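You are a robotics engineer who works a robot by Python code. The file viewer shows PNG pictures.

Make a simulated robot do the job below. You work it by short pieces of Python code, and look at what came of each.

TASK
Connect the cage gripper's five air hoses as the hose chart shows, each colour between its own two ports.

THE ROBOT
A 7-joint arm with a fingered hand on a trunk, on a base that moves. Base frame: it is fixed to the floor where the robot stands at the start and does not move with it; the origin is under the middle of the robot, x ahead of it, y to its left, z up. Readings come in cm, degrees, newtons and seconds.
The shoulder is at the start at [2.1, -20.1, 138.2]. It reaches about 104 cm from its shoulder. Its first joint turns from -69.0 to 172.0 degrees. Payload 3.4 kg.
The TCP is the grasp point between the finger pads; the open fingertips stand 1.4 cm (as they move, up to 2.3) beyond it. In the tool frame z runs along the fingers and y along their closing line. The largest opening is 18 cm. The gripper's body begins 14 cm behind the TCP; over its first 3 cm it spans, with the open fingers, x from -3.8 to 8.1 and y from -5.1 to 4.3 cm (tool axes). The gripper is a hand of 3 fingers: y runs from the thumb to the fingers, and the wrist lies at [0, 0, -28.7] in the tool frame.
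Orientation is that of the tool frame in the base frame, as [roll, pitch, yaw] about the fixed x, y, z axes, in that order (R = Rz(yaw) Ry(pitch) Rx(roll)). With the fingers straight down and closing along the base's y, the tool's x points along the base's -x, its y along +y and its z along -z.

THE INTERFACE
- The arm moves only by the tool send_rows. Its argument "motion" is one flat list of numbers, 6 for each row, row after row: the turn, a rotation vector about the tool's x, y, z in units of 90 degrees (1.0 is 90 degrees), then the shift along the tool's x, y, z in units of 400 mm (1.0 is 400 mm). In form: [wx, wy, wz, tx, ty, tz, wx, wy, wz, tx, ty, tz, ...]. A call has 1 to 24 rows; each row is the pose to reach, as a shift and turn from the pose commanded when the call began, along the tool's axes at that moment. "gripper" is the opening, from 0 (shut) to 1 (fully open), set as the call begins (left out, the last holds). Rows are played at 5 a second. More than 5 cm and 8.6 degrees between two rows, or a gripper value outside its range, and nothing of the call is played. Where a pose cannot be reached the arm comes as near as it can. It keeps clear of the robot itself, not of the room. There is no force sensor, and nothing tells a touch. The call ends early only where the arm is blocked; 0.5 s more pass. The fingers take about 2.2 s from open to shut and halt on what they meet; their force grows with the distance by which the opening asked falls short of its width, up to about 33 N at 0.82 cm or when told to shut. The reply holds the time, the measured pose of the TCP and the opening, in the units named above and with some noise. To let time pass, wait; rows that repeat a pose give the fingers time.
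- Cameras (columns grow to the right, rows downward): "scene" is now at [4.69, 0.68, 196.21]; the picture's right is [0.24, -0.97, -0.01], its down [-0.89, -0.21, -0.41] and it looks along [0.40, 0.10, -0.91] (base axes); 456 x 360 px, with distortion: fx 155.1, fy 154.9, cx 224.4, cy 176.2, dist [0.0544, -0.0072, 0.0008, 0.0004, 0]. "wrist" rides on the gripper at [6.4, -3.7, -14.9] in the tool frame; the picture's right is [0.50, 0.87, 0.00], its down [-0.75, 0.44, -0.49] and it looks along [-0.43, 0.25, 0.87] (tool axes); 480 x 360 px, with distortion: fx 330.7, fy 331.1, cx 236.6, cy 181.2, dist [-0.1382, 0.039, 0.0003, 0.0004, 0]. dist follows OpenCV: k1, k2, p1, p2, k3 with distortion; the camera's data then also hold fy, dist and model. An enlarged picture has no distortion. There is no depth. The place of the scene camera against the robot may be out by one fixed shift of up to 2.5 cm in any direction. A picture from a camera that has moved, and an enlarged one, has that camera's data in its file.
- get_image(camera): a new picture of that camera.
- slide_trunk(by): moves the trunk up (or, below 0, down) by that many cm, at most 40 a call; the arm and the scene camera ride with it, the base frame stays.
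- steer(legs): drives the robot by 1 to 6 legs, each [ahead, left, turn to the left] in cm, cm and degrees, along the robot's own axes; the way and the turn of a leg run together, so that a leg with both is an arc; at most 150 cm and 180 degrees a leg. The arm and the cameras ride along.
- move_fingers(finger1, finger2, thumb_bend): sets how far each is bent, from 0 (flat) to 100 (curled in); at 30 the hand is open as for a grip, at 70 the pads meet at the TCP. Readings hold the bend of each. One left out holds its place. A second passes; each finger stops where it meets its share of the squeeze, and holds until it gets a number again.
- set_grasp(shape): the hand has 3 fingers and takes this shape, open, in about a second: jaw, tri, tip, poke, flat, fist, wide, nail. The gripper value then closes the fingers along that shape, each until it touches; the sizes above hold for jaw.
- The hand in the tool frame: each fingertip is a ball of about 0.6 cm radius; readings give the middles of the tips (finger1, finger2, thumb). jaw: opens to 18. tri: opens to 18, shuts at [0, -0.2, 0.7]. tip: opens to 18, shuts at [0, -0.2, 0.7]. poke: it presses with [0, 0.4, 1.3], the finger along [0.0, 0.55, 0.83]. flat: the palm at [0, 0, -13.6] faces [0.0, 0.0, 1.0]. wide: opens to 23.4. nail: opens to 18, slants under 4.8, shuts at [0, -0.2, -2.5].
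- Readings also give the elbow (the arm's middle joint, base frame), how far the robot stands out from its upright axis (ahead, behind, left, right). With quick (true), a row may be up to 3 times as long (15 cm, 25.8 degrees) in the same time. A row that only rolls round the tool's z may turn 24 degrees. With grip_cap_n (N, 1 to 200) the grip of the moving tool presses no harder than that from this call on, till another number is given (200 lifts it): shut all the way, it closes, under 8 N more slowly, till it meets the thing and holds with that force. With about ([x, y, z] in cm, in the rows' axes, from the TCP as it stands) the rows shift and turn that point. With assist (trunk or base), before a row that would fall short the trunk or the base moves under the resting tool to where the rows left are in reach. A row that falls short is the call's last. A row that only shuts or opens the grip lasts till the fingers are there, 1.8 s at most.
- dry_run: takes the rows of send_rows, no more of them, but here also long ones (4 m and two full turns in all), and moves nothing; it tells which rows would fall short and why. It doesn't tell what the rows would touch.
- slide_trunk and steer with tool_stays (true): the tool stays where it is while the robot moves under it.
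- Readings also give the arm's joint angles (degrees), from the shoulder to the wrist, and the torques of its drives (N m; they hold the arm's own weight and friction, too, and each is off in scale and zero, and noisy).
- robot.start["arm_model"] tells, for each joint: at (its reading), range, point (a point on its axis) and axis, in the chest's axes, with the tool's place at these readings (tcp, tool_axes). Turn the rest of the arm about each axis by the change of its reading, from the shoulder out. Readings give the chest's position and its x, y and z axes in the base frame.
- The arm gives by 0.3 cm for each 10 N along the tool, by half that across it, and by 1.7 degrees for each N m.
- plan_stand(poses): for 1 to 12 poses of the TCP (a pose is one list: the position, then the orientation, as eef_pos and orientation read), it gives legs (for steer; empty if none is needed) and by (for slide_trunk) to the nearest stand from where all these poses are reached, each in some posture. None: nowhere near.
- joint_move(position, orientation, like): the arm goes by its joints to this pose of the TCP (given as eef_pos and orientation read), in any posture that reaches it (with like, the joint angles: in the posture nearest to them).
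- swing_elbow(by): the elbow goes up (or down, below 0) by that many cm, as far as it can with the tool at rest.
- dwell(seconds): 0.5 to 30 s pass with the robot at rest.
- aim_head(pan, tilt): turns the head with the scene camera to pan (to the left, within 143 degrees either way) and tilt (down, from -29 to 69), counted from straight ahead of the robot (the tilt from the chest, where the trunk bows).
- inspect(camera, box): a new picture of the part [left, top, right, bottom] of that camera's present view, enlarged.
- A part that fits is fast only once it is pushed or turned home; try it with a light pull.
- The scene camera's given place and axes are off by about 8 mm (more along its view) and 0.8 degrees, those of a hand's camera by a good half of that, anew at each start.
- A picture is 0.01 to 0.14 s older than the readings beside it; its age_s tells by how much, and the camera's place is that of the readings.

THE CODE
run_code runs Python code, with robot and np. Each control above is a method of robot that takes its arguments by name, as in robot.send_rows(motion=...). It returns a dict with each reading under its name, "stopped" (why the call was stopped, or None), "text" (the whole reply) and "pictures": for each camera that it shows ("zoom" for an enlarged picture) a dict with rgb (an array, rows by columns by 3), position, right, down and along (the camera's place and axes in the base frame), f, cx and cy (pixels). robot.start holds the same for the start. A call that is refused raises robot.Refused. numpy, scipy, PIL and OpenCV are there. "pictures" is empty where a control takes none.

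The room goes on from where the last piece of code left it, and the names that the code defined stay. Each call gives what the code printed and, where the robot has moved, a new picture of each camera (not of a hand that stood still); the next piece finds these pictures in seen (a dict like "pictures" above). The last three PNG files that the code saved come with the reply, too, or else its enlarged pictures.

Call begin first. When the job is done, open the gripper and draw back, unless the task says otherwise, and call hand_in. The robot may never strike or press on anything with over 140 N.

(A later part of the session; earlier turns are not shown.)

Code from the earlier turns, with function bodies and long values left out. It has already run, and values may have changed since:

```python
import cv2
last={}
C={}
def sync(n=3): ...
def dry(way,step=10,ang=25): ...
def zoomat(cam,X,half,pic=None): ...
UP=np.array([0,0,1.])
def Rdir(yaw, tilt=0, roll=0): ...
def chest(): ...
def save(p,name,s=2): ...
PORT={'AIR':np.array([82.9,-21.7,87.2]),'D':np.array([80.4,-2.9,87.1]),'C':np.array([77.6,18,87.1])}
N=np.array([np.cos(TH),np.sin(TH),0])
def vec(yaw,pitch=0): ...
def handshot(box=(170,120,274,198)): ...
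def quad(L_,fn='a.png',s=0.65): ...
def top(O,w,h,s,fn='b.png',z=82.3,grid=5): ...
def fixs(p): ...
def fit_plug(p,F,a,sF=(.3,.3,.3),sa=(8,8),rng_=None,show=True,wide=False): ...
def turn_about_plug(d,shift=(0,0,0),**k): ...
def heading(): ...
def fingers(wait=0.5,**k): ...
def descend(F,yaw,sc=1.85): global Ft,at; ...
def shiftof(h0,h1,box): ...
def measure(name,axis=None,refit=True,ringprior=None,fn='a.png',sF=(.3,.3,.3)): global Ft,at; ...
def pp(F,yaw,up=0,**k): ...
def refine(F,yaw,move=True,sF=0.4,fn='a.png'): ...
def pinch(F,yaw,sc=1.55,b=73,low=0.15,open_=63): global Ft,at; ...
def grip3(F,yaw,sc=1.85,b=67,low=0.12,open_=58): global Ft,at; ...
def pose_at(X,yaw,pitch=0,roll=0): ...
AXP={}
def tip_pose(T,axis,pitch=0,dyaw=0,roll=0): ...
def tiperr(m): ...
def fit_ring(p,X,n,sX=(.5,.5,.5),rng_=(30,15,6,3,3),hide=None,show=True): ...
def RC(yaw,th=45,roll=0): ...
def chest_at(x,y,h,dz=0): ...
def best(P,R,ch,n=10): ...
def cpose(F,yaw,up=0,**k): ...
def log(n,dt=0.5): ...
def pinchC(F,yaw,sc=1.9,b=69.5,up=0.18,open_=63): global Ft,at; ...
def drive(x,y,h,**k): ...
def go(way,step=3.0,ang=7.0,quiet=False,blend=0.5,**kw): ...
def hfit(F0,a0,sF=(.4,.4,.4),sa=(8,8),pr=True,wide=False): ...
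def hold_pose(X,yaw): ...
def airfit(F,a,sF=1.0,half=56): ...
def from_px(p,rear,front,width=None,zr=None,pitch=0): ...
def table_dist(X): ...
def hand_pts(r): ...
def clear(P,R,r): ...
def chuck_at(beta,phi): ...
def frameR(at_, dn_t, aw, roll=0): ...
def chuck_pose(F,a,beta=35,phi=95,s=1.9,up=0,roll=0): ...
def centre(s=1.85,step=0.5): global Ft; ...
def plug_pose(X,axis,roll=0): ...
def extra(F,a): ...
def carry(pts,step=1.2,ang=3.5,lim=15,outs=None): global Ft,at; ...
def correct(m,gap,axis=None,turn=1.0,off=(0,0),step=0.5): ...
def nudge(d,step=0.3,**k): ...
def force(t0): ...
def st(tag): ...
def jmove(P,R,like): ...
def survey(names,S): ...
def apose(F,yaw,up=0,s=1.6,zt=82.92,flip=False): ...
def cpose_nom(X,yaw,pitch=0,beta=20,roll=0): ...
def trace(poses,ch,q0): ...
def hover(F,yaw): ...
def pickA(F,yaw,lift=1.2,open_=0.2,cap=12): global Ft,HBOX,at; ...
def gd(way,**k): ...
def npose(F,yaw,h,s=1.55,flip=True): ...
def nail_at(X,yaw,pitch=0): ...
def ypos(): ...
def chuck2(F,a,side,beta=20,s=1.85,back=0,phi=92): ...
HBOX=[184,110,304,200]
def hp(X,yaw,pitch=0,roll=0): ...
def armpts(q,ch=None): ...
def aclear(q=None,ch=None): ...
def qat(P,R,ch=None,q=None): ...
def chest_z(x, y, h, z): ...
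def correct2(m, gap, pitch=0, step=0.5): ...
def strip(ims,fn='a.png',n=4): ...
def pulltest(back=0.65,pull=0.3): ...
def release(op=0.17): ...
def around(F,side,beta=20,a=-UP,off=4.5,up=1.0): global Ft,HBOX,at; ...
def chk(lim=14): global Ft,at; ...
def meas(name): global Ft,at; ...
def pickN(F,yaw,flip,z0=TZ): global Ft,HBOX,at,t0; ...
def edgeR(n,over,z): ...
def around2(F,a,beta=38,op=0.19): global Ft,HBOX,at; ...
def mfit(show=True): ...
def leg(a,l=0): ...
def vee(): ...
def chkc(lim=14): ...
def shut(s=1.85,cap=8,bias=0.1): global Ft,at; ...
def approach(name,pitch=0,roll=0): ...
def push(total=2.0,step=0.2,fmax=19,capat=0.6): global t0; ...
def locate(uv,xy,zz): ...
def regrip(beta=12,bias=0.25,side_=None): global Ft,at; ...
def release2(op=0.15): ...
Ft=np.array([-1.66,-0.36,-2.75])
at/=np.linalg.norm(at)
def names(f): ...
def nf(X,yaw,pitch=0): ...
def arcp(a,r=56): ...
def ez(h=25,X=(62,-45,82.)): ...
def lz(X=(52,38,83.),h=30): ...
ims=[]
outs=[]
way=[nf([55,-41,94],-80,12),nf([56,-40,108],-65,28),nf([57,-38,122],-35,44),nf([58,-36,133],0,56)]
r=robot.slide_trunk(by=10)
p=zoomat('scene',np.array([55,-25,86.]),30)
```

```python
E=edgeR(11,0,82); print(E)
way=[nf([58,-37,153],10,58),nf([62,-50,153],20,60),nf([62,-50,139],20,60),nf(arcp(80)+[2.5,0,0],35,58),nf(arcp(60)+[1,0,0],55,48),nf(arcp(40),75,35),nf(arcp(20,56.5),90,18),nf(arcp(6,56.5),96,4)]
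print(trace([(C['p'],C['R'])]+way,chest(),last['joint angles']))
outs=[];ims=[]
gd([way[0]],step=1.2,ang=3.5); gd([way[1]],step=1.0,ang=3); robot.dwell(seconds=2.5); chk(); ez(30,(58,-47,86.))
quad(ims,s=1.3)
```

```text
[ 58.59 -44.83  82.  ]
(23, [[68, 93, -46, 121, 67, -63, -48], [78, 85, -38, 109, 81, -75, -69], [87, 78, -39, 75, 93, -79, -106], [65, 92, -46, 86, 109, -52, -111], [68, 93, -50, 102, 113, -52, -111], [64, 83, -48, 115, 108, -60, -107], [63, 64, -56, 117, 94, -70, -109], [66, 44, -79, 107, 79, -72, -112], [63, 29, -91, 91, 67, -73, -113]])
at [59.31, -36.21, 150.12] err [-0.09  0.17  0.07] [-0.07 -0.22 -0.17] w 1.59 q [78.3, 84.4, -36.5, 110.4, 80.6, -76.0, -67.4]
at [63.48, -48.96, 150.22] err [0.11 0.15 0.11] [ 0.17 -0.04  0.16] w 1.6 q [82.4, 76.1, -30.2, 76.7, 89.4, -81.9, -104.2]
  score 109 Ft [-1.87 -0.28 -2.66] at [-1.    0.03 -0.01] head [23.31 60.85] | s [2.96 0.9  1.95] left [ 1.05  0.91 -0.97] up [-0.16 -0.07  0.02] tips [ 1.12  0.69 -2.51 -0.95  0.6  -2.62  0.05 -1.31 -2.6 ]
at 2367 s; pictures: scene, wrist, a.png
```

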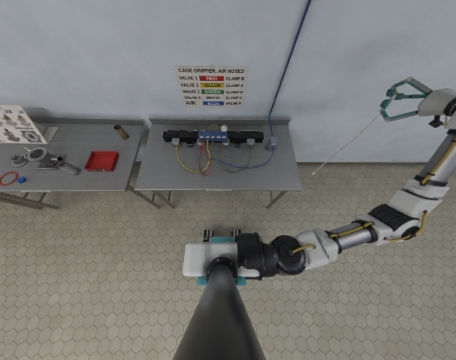

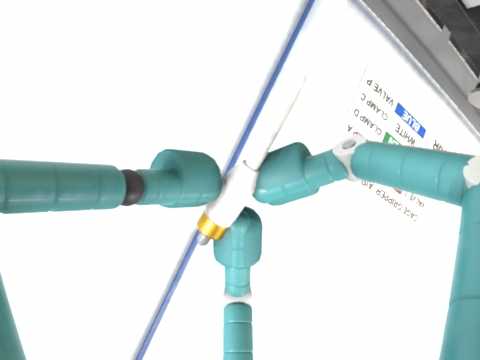

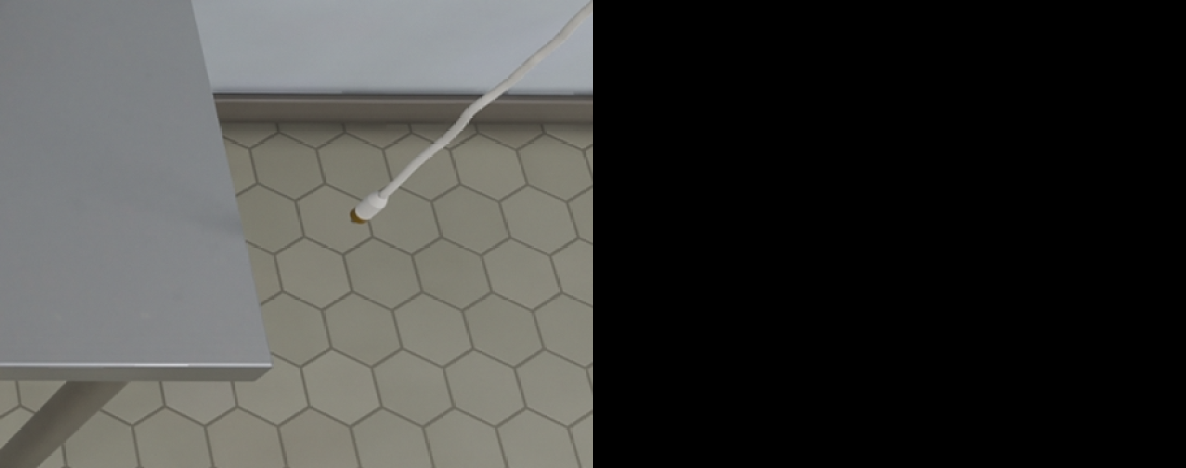

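```python
ims=[]
gd([way[2],way[3]],step=1.2,ang=4); ez(25,(58,-45,82.))
gd([way[4]],step=1.2,ang=4); ez(25,(58,-45,82.))
gd([way[5]],step=1.2,ang=4); ez(25,(58,-45,82.)); chk()
gd([way[6]],step=1.2,ang=4); ez(25,(58,-45,82.)); chk()
quad(ims,s=1.3); top([58,-10],100,60,9)
```

```text
at [60.63, -34.11, 134.21] err [-0.08 -0.06  0.01] [-0.25  0.07 -0.15] w 1.63 q [56.0, 93.7, -38.1, 103.2, 113.1, -51.3, -109.7]
at [55.87, -16.23, 127.41] err [ 0.03 -0.11  0.07] [ 0.2  -0.06  0.07] w 1.62 q [53.9, 81.8, -36.4, 116.3, 105.6, -61.5, -105.8]
at [52.19, -1.94, 114.54] err [ 0.02  0.12 -0.16] [-0.35 -0.16 -0.07] w 1.62 q [57.7, 62.1, -49.8, 118.7, 91.7, -73.1, -107.1]
  score 115 Ft [-1.66 -0.37 -2.96] at [-1.    0.02 -0.01] head [76.53 35.36] | s [2.76 0.65 1.73] left [ 1.11  0.96 -0.91] up [-0.45 -0.39 -0.33] tips [ 1.12  0.69 -2.51 -0.99  0.58 -2.58  0.05 -1.31 -2.6 ]
at [50.61, 6.99, 98.02] err [-0.04  0.02 -0.09] [-0.    0.1   0.13] w 1.62 q [56.8, 41.2, -66.2, 107.6, 73.5, -81.1, -112.8]
  score 126 Ft [-1.71 -0.39 -2.92] at [-1.    0.   -0.03] head [90.34 19.44] | s [2.78 0.73 1.78] left [ 1.16  0.97 -0.91] up [-0.25 -0.32 -0.27] tips [ 1.07  0.76 -2.6  -0.99  0.58 -2.58  0.05 -1.31 -2.6 ]
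at 2390 s; pictures: scene, wrist, a.png, b.png
```

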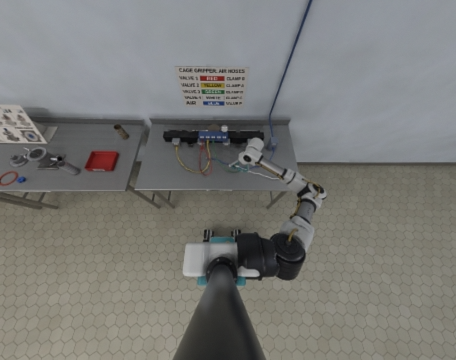

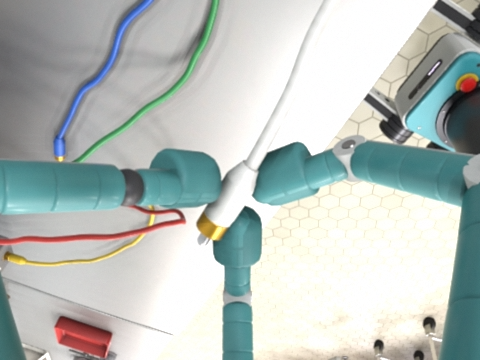

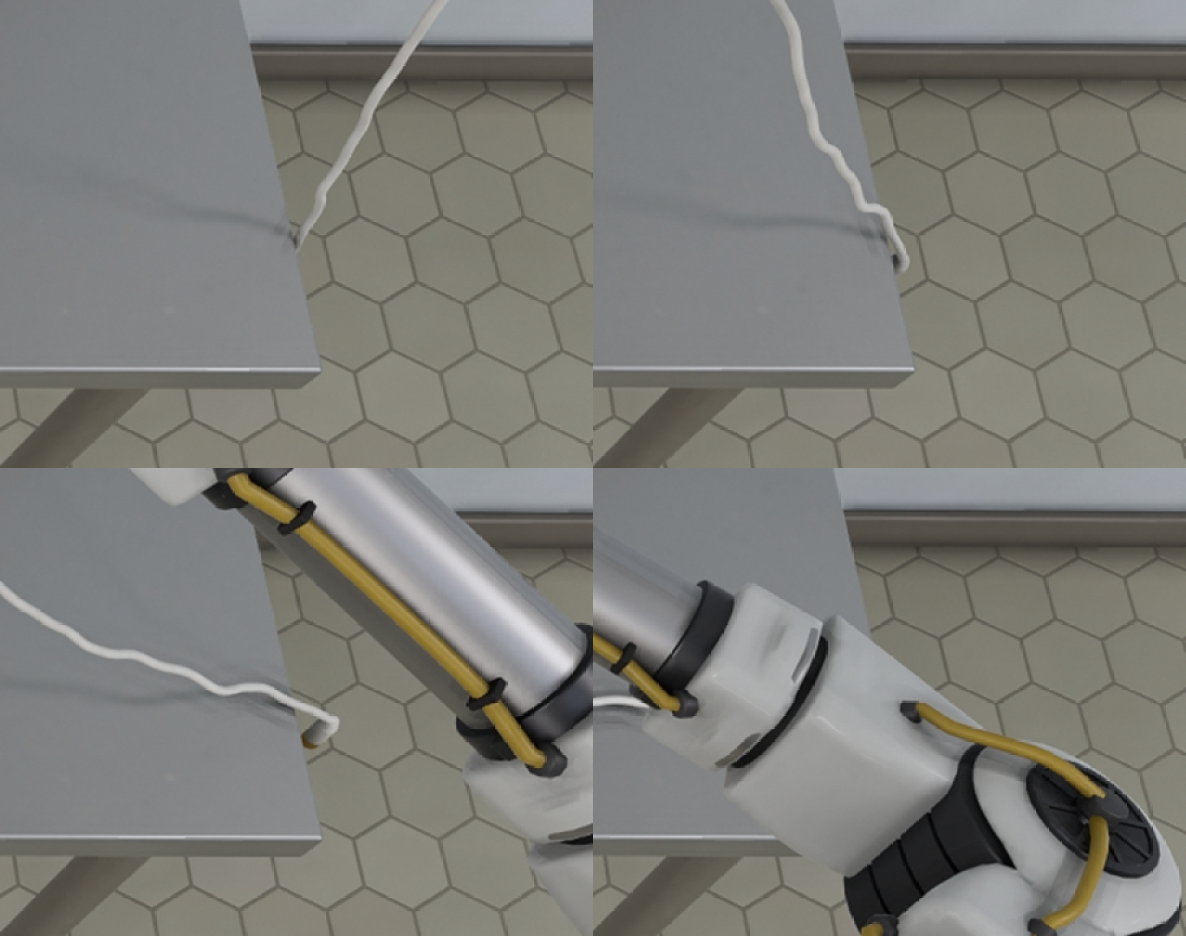

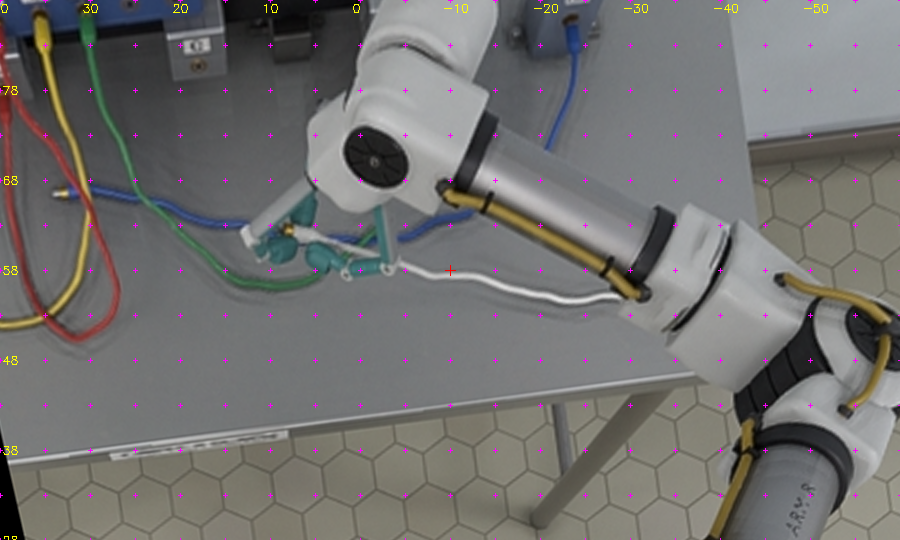

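```python
Fd=np.array([49.3,10.5,83.0]); ims=[]
gd([nf(Fd+[0.5,0,5],96,4),nf(Fd+[0,0,0.8],96,0)],step=0.9,ang=3); ez(25,(56,-45,82.))
quad(ims,s=1.3); top([58,-10],100,60,9)
```

```text
at [49.11, 8.76, 81.11] err [0.02 0.   0.23] [-0.1  -0.01 -0.1 ] w 1.65 q [52.5, 25.5, -81.8, 89.0, 55.9, -81.2, -114.5]
at 2394 s; pictures: scene, wrist, a.png, b.png
```

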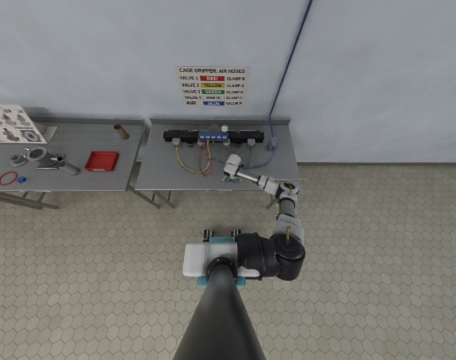

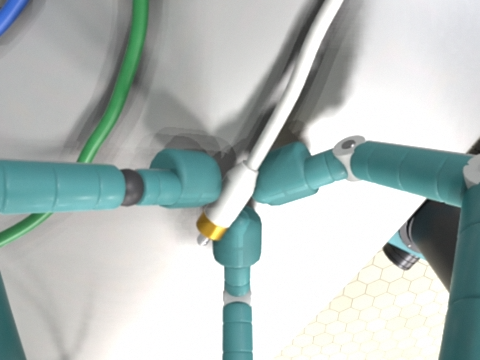

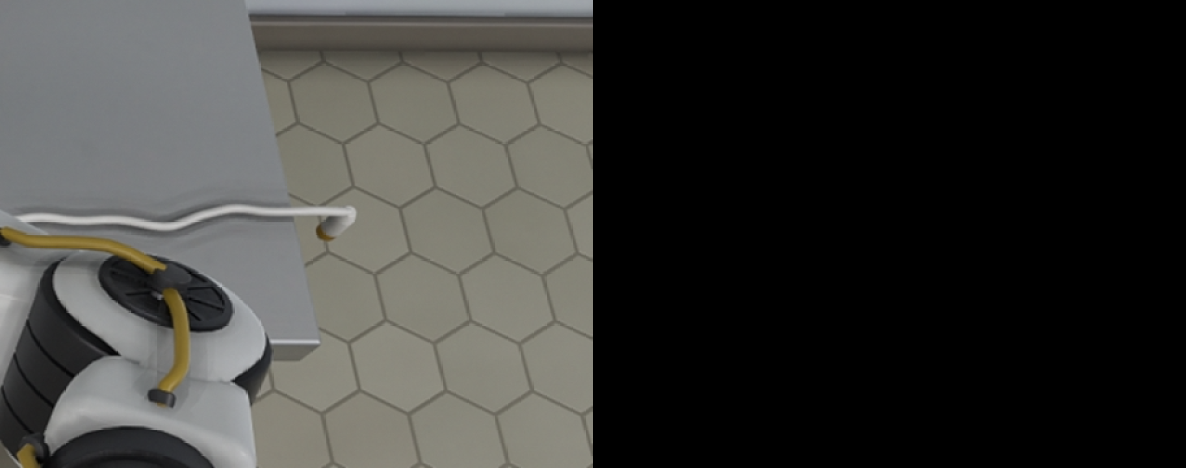

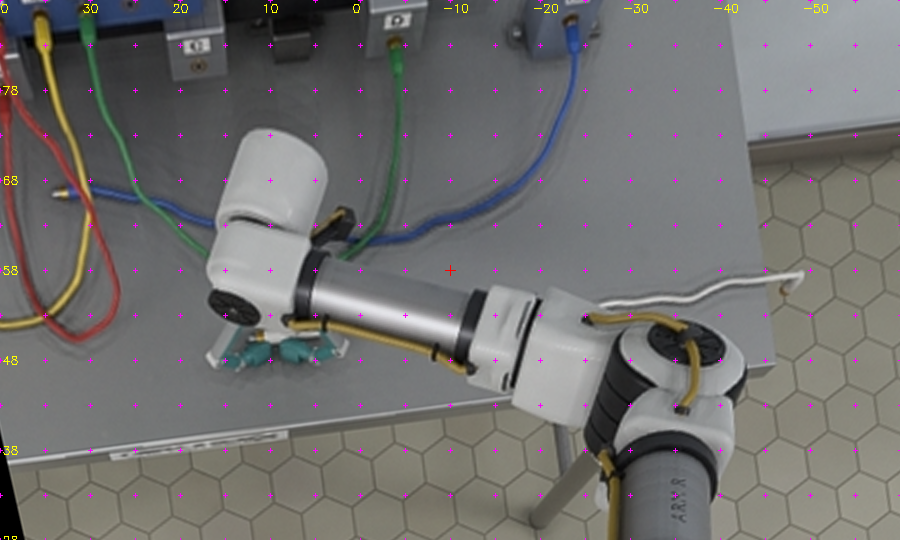

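```python
gd([nf(Fd-[0,0,0.1],96,0)],step=0.5,ang=3)
r=robot.send_rows(motion=[0]*6*4,gripper=0.2); last.update(r)
gd([(C['p']+[0,0,8],C['R'])],step=1.0)
gd([(np.array([44,2,112.]),Rdir(50,0))],step=2.5)
r=robot.set_grasp(shape='jaw'); last.update(r)
r=robot.send_rows(motion=[0]*6,gripper=0.22); last.update(r)
r=robot.slide_trunk(by=126-last['chest position'][2]); last.update(r); sync()
gd([(np.array([44,2,106.]),Rdir(30,0))],step=2.5)
drive(-4,-30,8)
F=np.array([58.2,-49.6,77.6])
p=zoomat('scene',F,20); save(p,'a.png',2)
```

```text
at [49.11, 8.78, 80.01] err [0.02 0.02 0.03] [-0.08 -0.21  0.2 ] w 1.66 q [51.9, 25.1, -82.1, 87.7, 55.4, -80.1, -115.0]
at [49.19, 8.62, 87.84] err [ 0.09 -0.15 -0.16] [-0.05 -0.01 -0.  ] w 3.67 q [57.0, 28.5, -79.8, 97.2, 60.3, -87.5, -111.4]
at [44.01, 1.96, 112.01] err [ 0.01 -0.04  0.01] [0.2  0.09 0.3 ] w 3.67 q [77.8, 43.9, -72.8, 122.9, 87.0, -102.0, -55.1]
at [43.92, 2.16, 106.06] err [-0.08  0.16  0.06] [-0.09 -0.05  0.2 ] w 4.03 q [87.5, 43.1, -69.5, 122.7, 96.7, -106.8, -32.4]
base [-4.29, -30.16, 7.4] None tcp [45.97, -36.87, 106.01]
at 2415 s; pictures: scene, wrist, a.png
```

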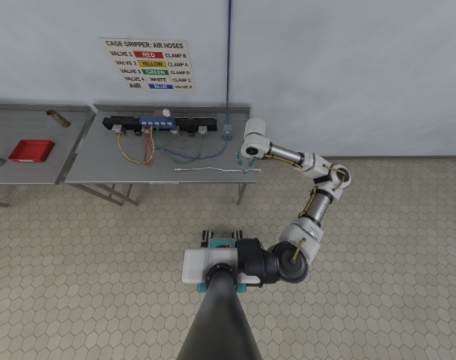

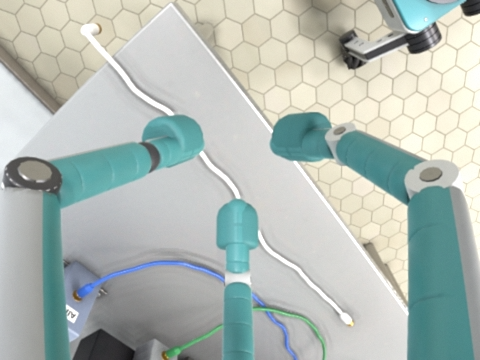

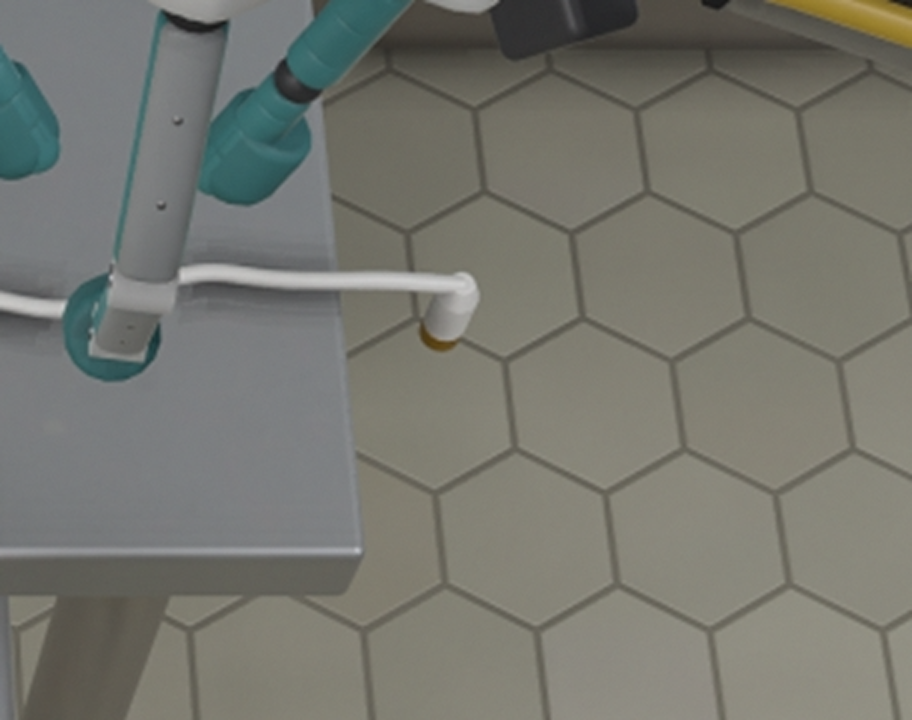

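```python
F=np.array([58.5,-49.7,77.5]); side=vec(98)
P,R=chuck2(F,-UP,side,20)
gd([(P-6*side+14*UP,R),(P-6*side+7*UP,R)],step=2)
AXP.clear(); F1,a,o,v=airfit(F,-UP,0.8); quad([o],s=1)
```

```text
at [59.17, -55.87, 87.29] err [-0.2   0.03  0.24] [-0.18 -0.05 -0.08] w 4.03 q [68.3, 59.4, -70.2, 90.0, 95.7, -80.1, -65.5]
fit: n 81 inl 79 score 126 sd [0.04 0.13 0.18] [0.74 0.46]
F [ 58.26 -49.48  78.22] head [ 86.4  -85.78]
at 2420 s; pictures: scene, wrist, a.png
```

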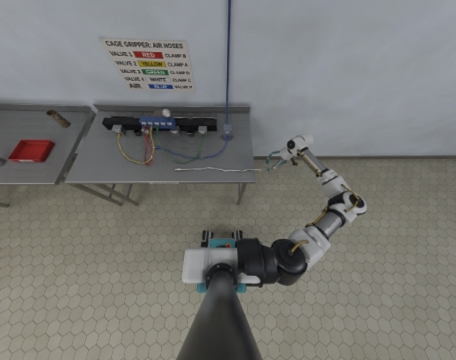

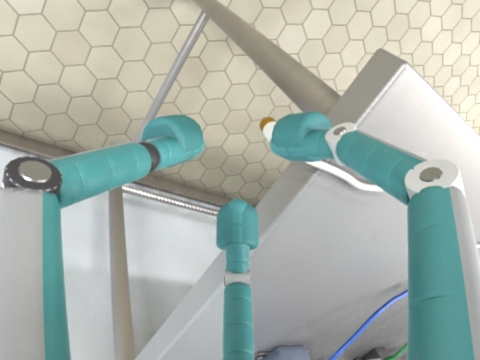

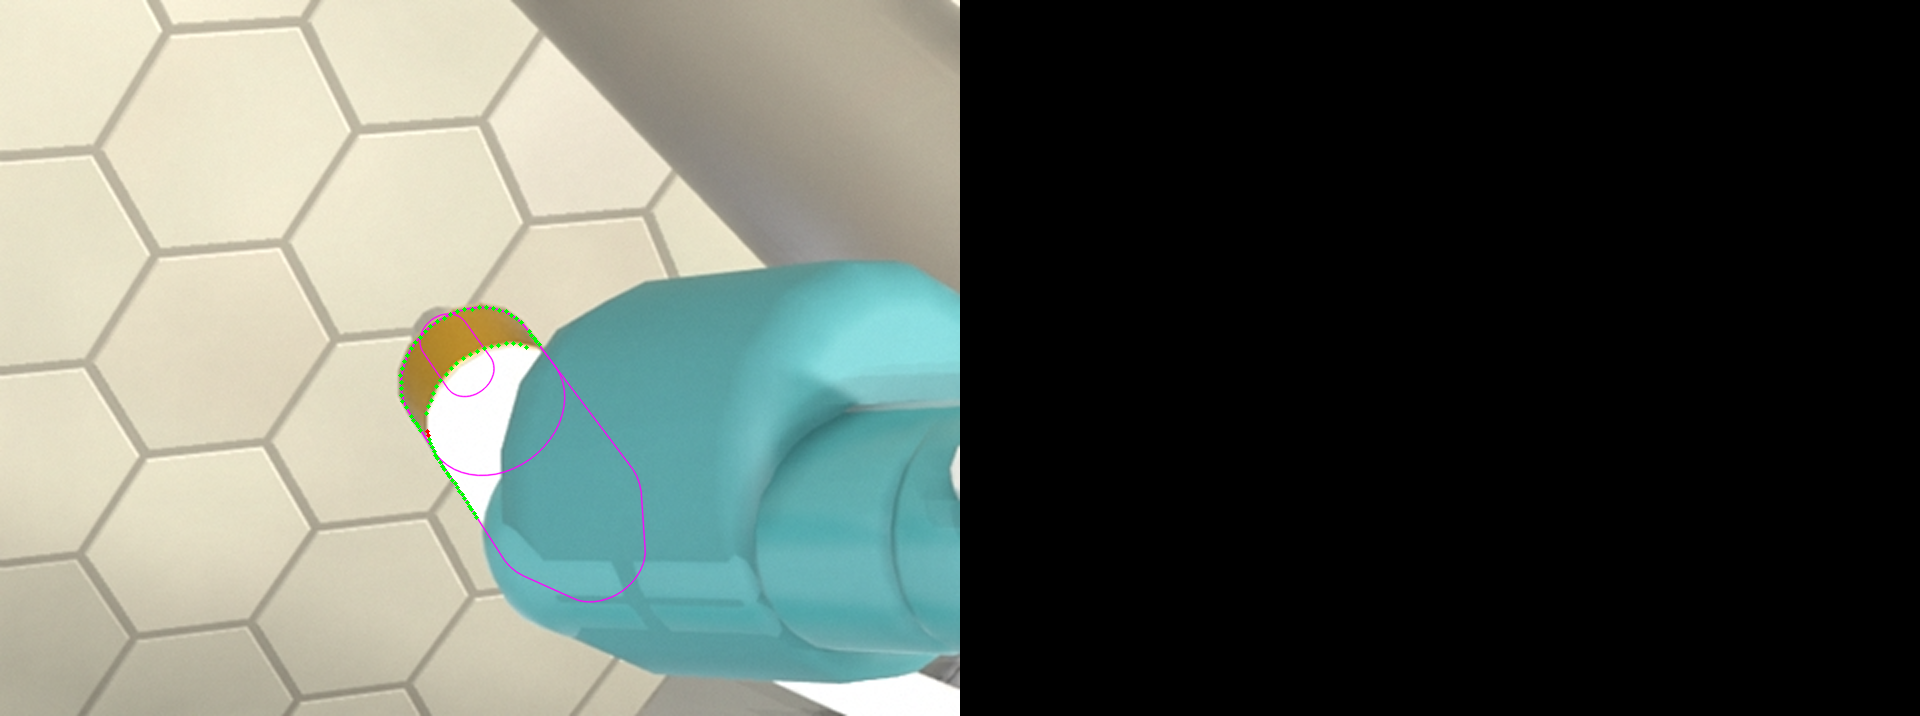

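```python
F=np.array([58.3,-49.5,78.0])
outs=around(F,side,beta=19); quad(outs[-4:])
```

```text
clear 2.4 24.2
fit: n 128 inl 124 score 144 sd [0.01 0.04 0.04] [0.44 0.19]
F [ 58.03 -50.    78.62] head [ 75.28 -86.54]
  score 194 Ft [-0.02  0.8   3.38] at [-0.02 -0.29  0.96] head [ 64.35 -87.26] | s [2.75 2.65 1.54] left [-0.69  0.18 -3.95] up [-2.23  2.35  0.64] tips [ 2.34  1.29  0.7  -2.32  1.36  0.74  0.06 -2.59  0.75]
[0.01 1.33 0.86]
  score 188 Ft [-0.09 -0.53  2.53] at [-0.02 -0.29  0.96] head [ 63.48 -87.12] | s [2.33 2.21 1.12] left [ 0.78  1.66 -2.48] up [-2.55  2.02  0.31] tips [ 2.34  1.29  0.7  -2.32  1.36  0.74  0.06 -2.59  0.75]
at 2426 s; pictures: scene, wrist, a.png
```

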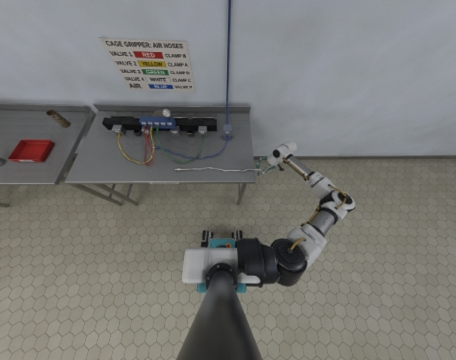

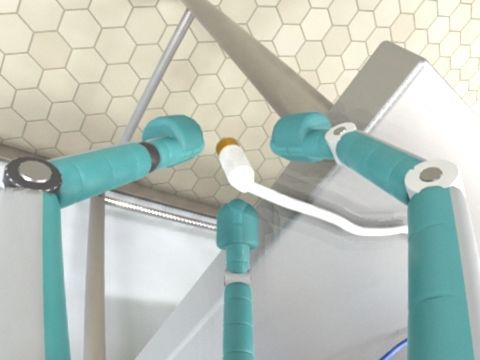

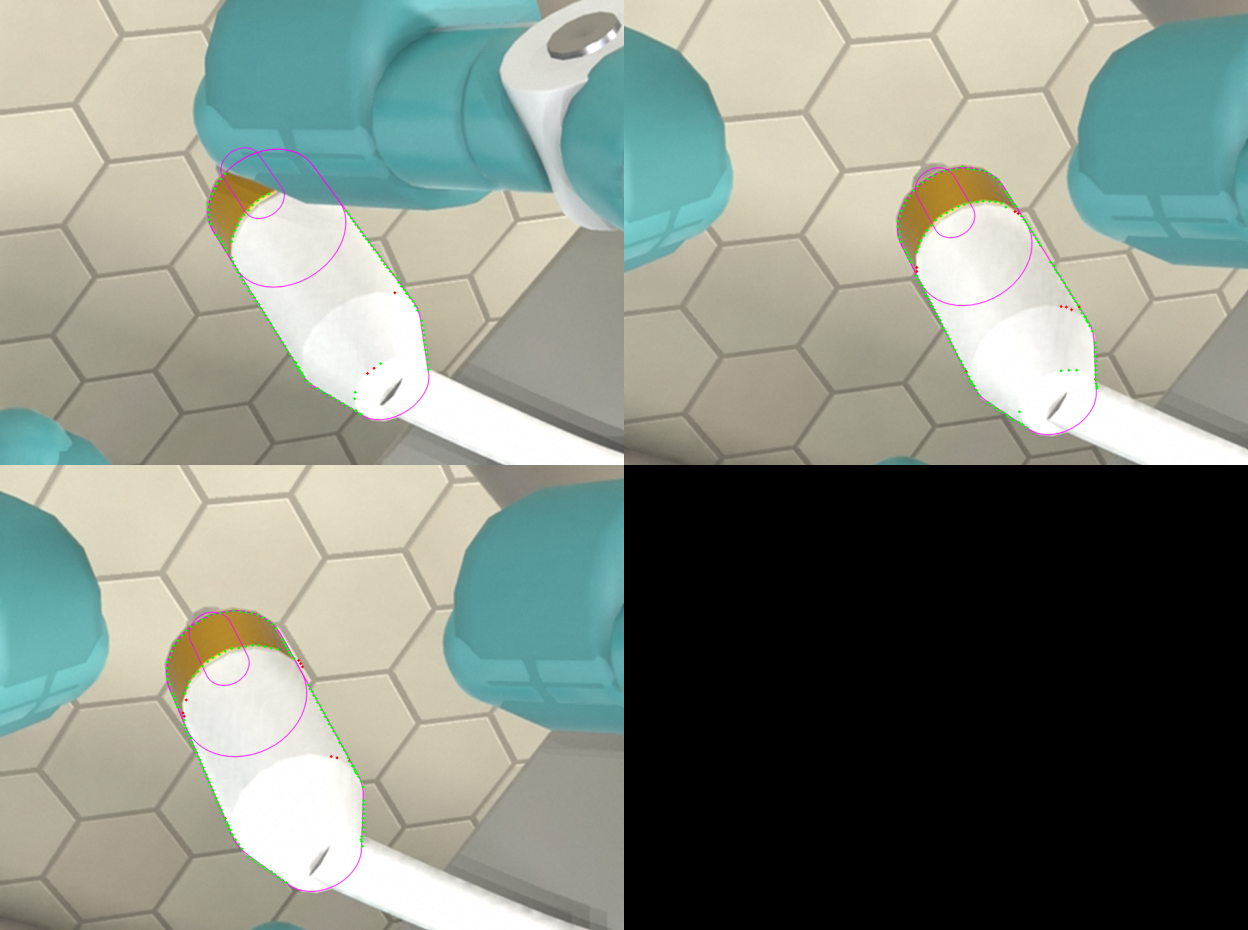

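```python
o=shut(); quad([o],s=1); print(C['p']+C['R']@Ft,C['R']@at)
```

```text
t 2431.9 [68.0, 68.0, 67.0] [[1.01, 0.64, 0.7], [-0.93, 0.53, 0.69], [0.06, -1.13, 0.54]]
   t 2432.9 [68.0, 68.0, 67.0] [[1.01, 0.64, 0.7], [-0.88, 0.48, 0.67], [0.06, -1.13, 0.54]]
   t 2434.0 [68.0, 68.0, 67.0] [[1.01, 0.64, 0.7], [-0.92, 0.57, 0.71], [-0.01, -1.1, 0.64]]
score 97 [ 0.11 -0.45  2.65] [ 0.   -0.24  0.97]
   V: fingers 0.55 thumb -1.12  spread 1.67 width 1.93 beta 14
[ 57.84 -49.72  78.59] [-0.01  0.09 -1.  ]
at 2434 s; pictures: scene, wrist, a.png
```

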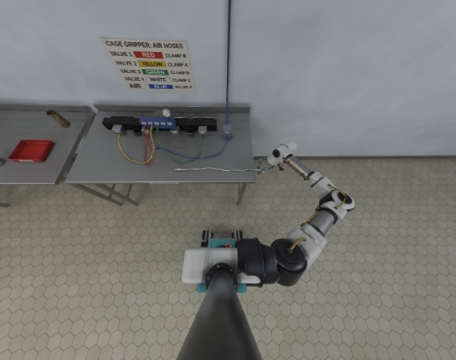

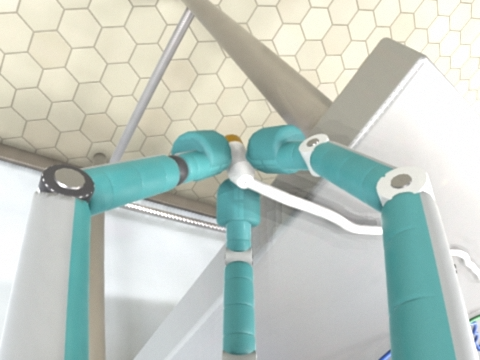

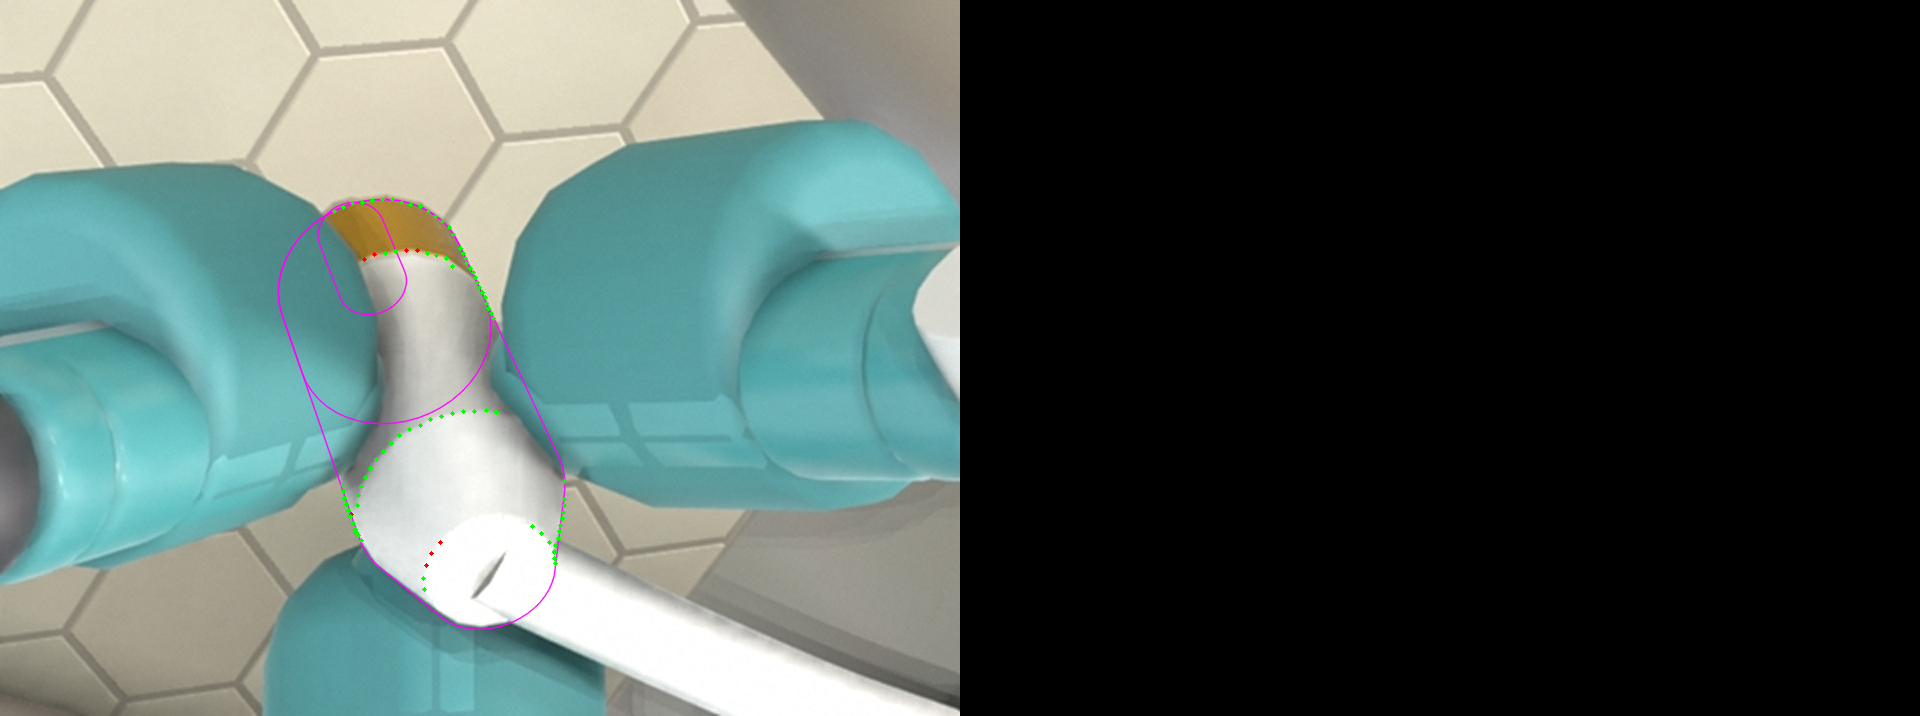

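```python
outs=[]
gd([hp([57.9,-49.7,82.5],278,-90),hp([57.9,-49.8,86.5],278,-75)],step=0.8,ang=3); chkc()
drive(-18,-20,8,tool_stays=True); chkc()
gd([hp([57,-47,97],288,-58),hp([56,-41,110],315,-40)],step=1.2,ang=3.5); chkc()
gd([hp([56,-35,122],345,-22),hp([55,-29,132],368,-6)],step=1.3,ang=3.5); chkc()
quad(outs[-4:]); top([58,-10],100,60,9)
```

```text
at [57.96, -49.18, 89.21] err [0.02 0.12 0.06] [-0.08  0.03  0.1 ] w 1.36 q [73.9, 50.1, -77.4, 102.6, 77.7, -91.9, -39.6]
  score 91 Ft [ 0.08 -0.43  2.71] at [-0.01 -0.24  0.97] head [-79.68 -75.22] | s [2.22 2.18 1.81] left [ 0.42  0.62 -1.04] up [-0.98  0.94  0.28] tips [ 1.01  0.64  0.7  -0.92  0.57  0.71 -0.04 -1.03  0.7 ]
   refit 91 [ 0.08 -0.42  2.72] [-0.01 -0.24  0.97]
   V: fingers 0.52 thumb -1.07  spread 1.59 width 1.93 beta 14
base [-17.98, -19.88, 7.3] None tcp [58.23, -49.7, 89.02]
  score 87 Ft [ 0.07 -0.41  2.71] at [-0.01 -0.23  0.97] head [-77.88 -75.81] | s [2.21 2.17 1.82] left [ 0.43  0.62 -1.04] up [-0.98  0.94  0.27] tips [ 1.01  0.64  0.7  -0.92  0.57  0.71 -0.04 -1.03  0.7 ]
   refit 88 [ 0.07 -0.41  2.71] [-0.01 -0.23  0.97]
   V: fingers 0.53 thumb -1.07  spread 1.59 width 1.93 beta 13
at [54.54, -39.48, 112.03] err [-0.16  0.07  0.1 ] [-0.   -0.06 -0.09] w 1.18 q [101.5, 38.5, -94.5, 101.0, 63.6, -105.3, -69.9]
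  score 87 Ft [ 0.07 -0.36  2.75] at [ 0.   -0.21  0.98] head [-46.21 -41.02] | s [2.21 2.2  1.86] left [-0.96  0.97  0.11] up [-0.52 -0.49  1.09] tips [ 1.01  0.64  0.7  -0.92  0.57  0.71 -0.04 -1.03  0.7 ]
   refit 89 [ 0.07 -0.36  2.72] [-0.01 -0.2   0.98]
   V: fingers 0.55 thumb -1.05  spread 1.60 width 1.93 beta 11
at [52.21, -29.26, 132.54] err [-0.1   0.    0.07] [ 0.27 -0.07 -0.08] w 1.18 q [110.5, 55.4, -94.4, 130.0, 33.4, -76.0, -96.6]
  score 64 Ft [ 0.06 -0.34  2.79] at [ 0.   -0.21  0.98] head [ 6.99 -5.48] | s [2.24 2.3  1.9 ] left [-0.96  0.92  0.1 ] up [-0.52 -0.58  1.11] tips [ 1.01  0.64  0.7  -0.87  0.7   0.66 -0.04 -1.03  0.7 ]
   refit 69 [-0.01 -0.29  2.95] [-0.03 -0.17  0.99]
   V: fingers 0.57 thumb -1.11  spread 1.67 width 1.88 beta 10
at 2454 s; pictures: scene, wrist, a.png, b.png
```

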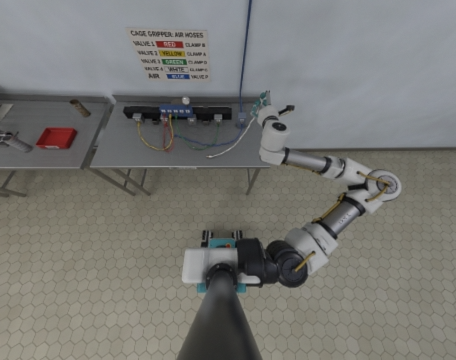

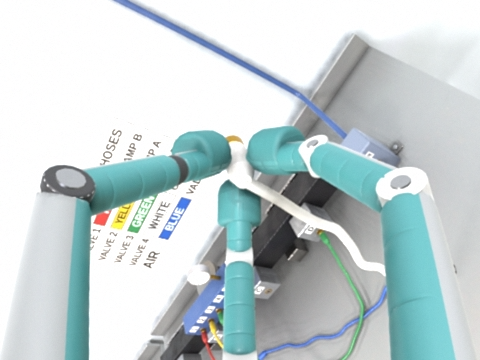

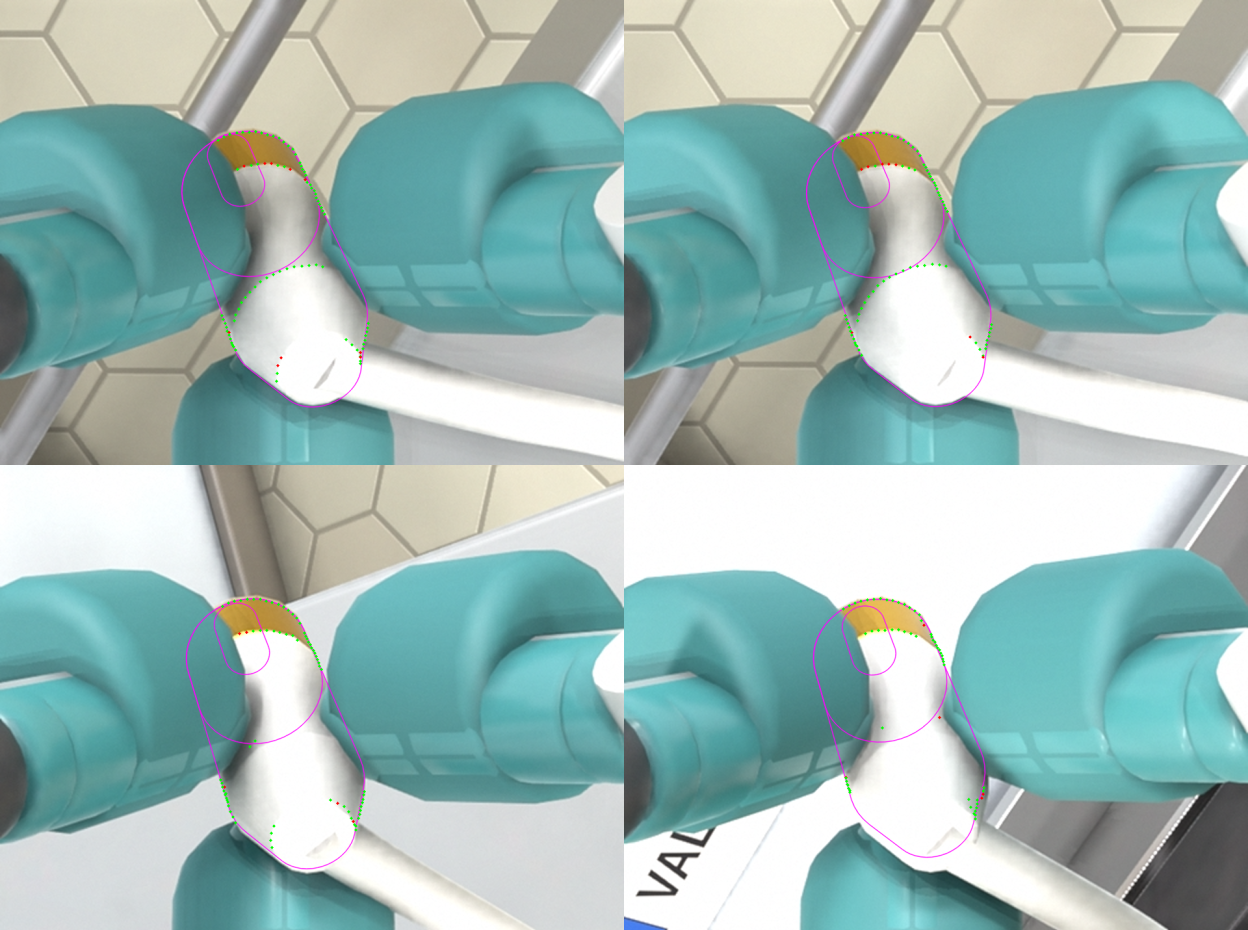

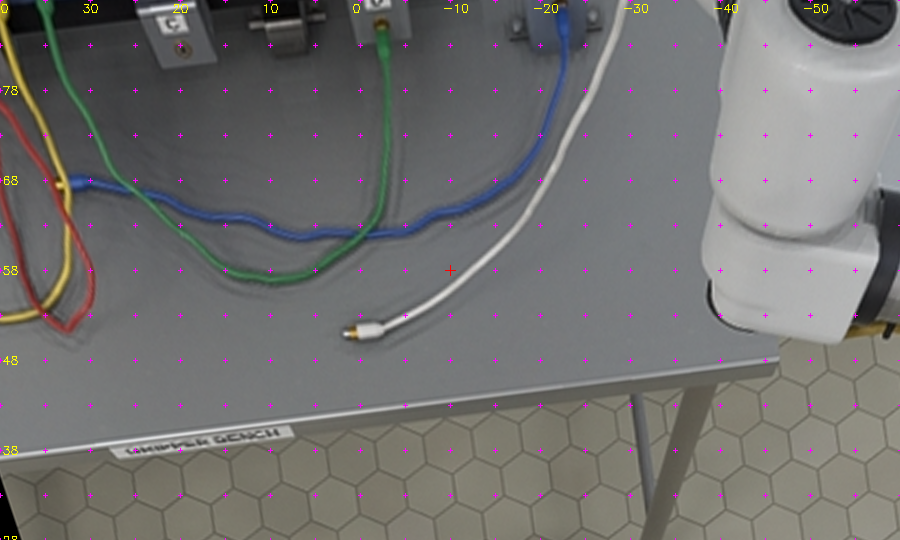

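```python
Ft=np.array([0.07,-0.36,2.72]); at=np.array([-0.01,-0.2,0.98]); at/=np.linalg.norm(at)
def hs(): ims.append(cv2.resize(handshot(HBOX)['rgb'],(960,720))); print(last['fingertips'])
ims=[]
r=robot.slide_trunk(by=14); last.update(r); sync(); print(r['stopped'],C['p'])
gd([hp([54,-27,152],368,-3)],step=1.2,ang=3); hs()
Fw=C['p']+C['R']@Ft; b=np.array(last['robot x, y, heading'])
tgt=np.array([33.5,11.5]); d=tgt-Fw[:2]; print(b,d)
drive(b[0]+d[0],b[1]+d[1],8); robot.dwell(seconds=1.5); hs()
print(C['p']+C['R']@Ft)
p=zoomat('scene',np.array([33,11,90.]),35); quad(ims+[cv2.resize(p['rgb'],(960,720))])
```

```text
None [ 52.09 -29.39 146.56]
at [51.42, -26.85, 152.3] err [ 0.13  0.43 -0.03] [-0.27  0.13 -0.13] w 1.19 q [95.8, 47.1, -72.0, 126.0, 32.9, -86.3, -107.5]
[[1.01, 0.6, 0.68], [-0.88, 0.59, 0.66], [-0.07, -1.07, 0.72]]
[-17.98 -19.87   7.3 ] [-20.56  38.29]
base [-39.15, 18.34, 7.2] None tcp [30.44, 11.07, 152.34]
[[0.93, 0.68, 0.76], [-0.88, 0.59, 0.66], [-0.07, -1.07, 0.72]]
[ 33.36  11.05 151.96]
at 2473 s; pictures: scene, wrist, a.png
```

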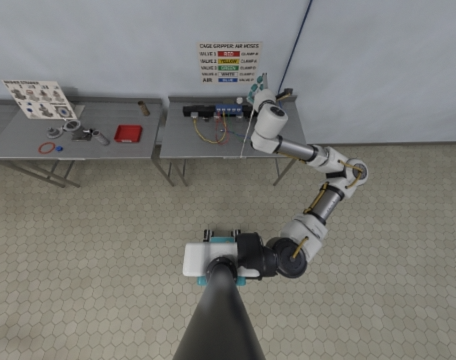

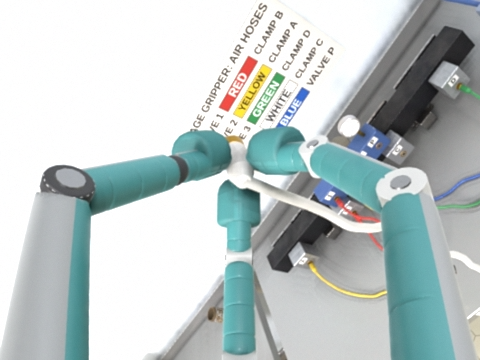

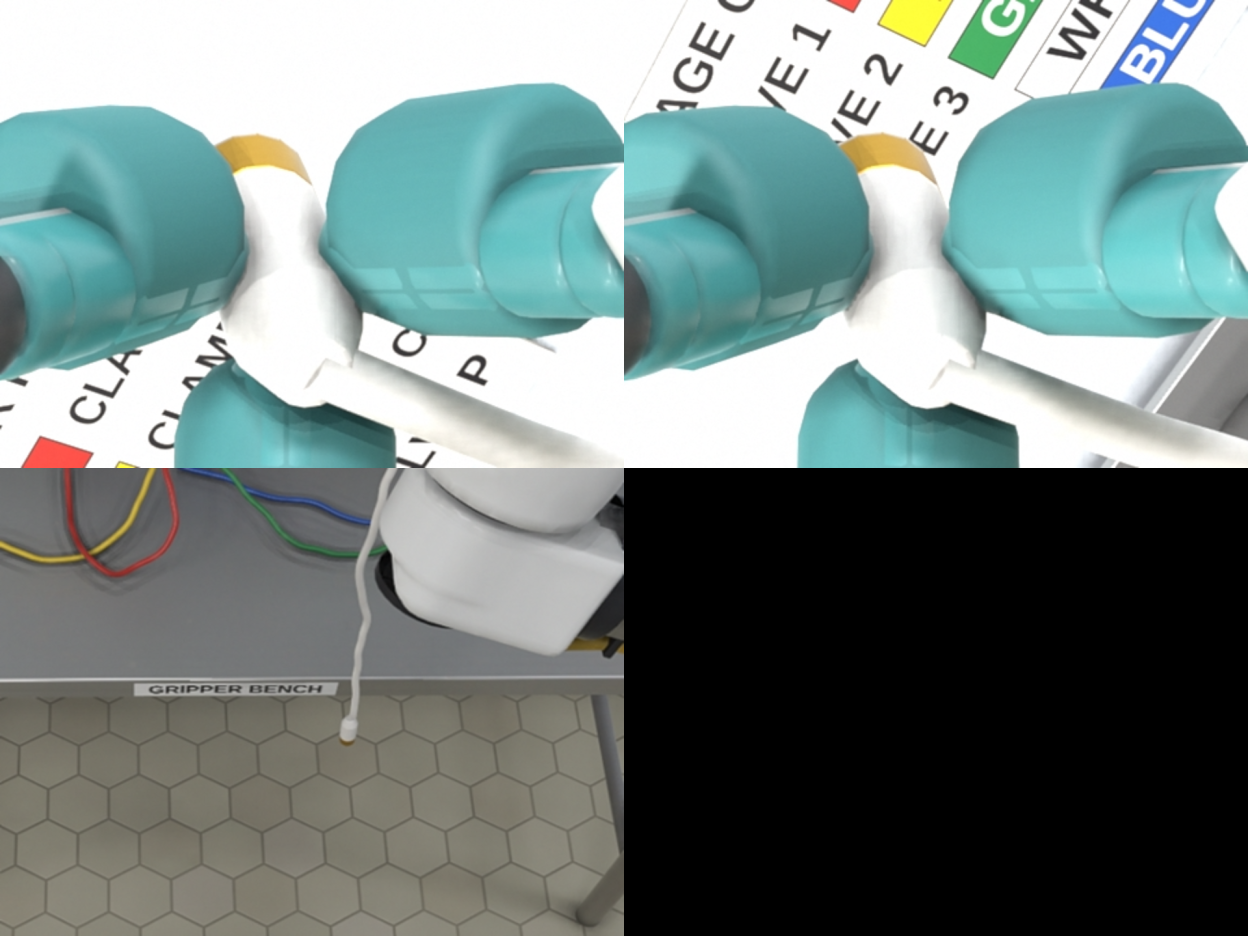

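```python
outs=[]; ims=[]
gd([hp([33.5,11,135],8,-4)],step=1.5)
r=robot.slide_trunk(by=130-last['chest position'][2]); last.update(r); sync(); print(r['stopped'],C['p'],last['joint angles'])
drive(-37,49,9,tool_stays=True)
gd([hp([33.5,11.3,113],8,-4)],step=1.5); hs()
leg(26); hs()
print(last['robot x, y, heading'],last['chest position'])
C_=PORT['C']
w2=[hp(C_-12*N+[0,-1,11],8.2,-2),hp(C_-7*N+[0,0,1],8.2,-2),hp(C_,8.2,-2)]
for P,R in w2: q=qat(P,R); print(q[0],aclear(q[0]),clear(P,R,1.5))
quad(ims); top([58,15],100,60,9)
```

```text
at [30.79, 10.89, 135.46] err [-0.01  0.17  0.08] [ 0.   -0.34  0.06] w 1.14 q [77.7, 51.7, -80.8, 130.7, 10.2, -79.5, -98.1]
None [ 30.84  10.69 125.85] [70.9, 49.9, -71.8, 131.2, 9.4, -81.6, -103.6]
base [-36.84, 49.04, 8.1] None tcp [30.99, 11.97, 125.94]
at [30.87, 11.16, 113.36] err [ 0.07  0.14 -0.02] [ 0.09 -0.22  0.26] w 1.23 q [62.4, 96.3, -87.3, 117.5, -26.4, -23.8, -65.6]
[[1.04, 0.59, 0.72], [-0.9, 0.63, 0.73], [-0.02, -1.1, 0.58]]
base [-10.88, 52.41, 7.8] None X [ 59.28  14.86 112.99]
[[1.04, 0.59, 0.72], [-0.9, 0.63, 0.73], [-0.06, -1.06, 0.58]]
[-10.88, 52.4, 7.8] [-10.45, 51.89, 129.81]
[ 59.92  80.78 -97.18  92.34 -65.   -27.1  -26.45] 15.4 14.3937731713422
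[ 54.63  65.62 -97.07  72.04 -75.76 -30.01 -13.05] 6.4 4.393773171342201
[ 55.74  55.6  -91.76  55.57 -88.63 -22.94  -0.48] 7.6 3.3937731713422012
at 2503 s; pictures: scene, wrist, a.png, b.png
```

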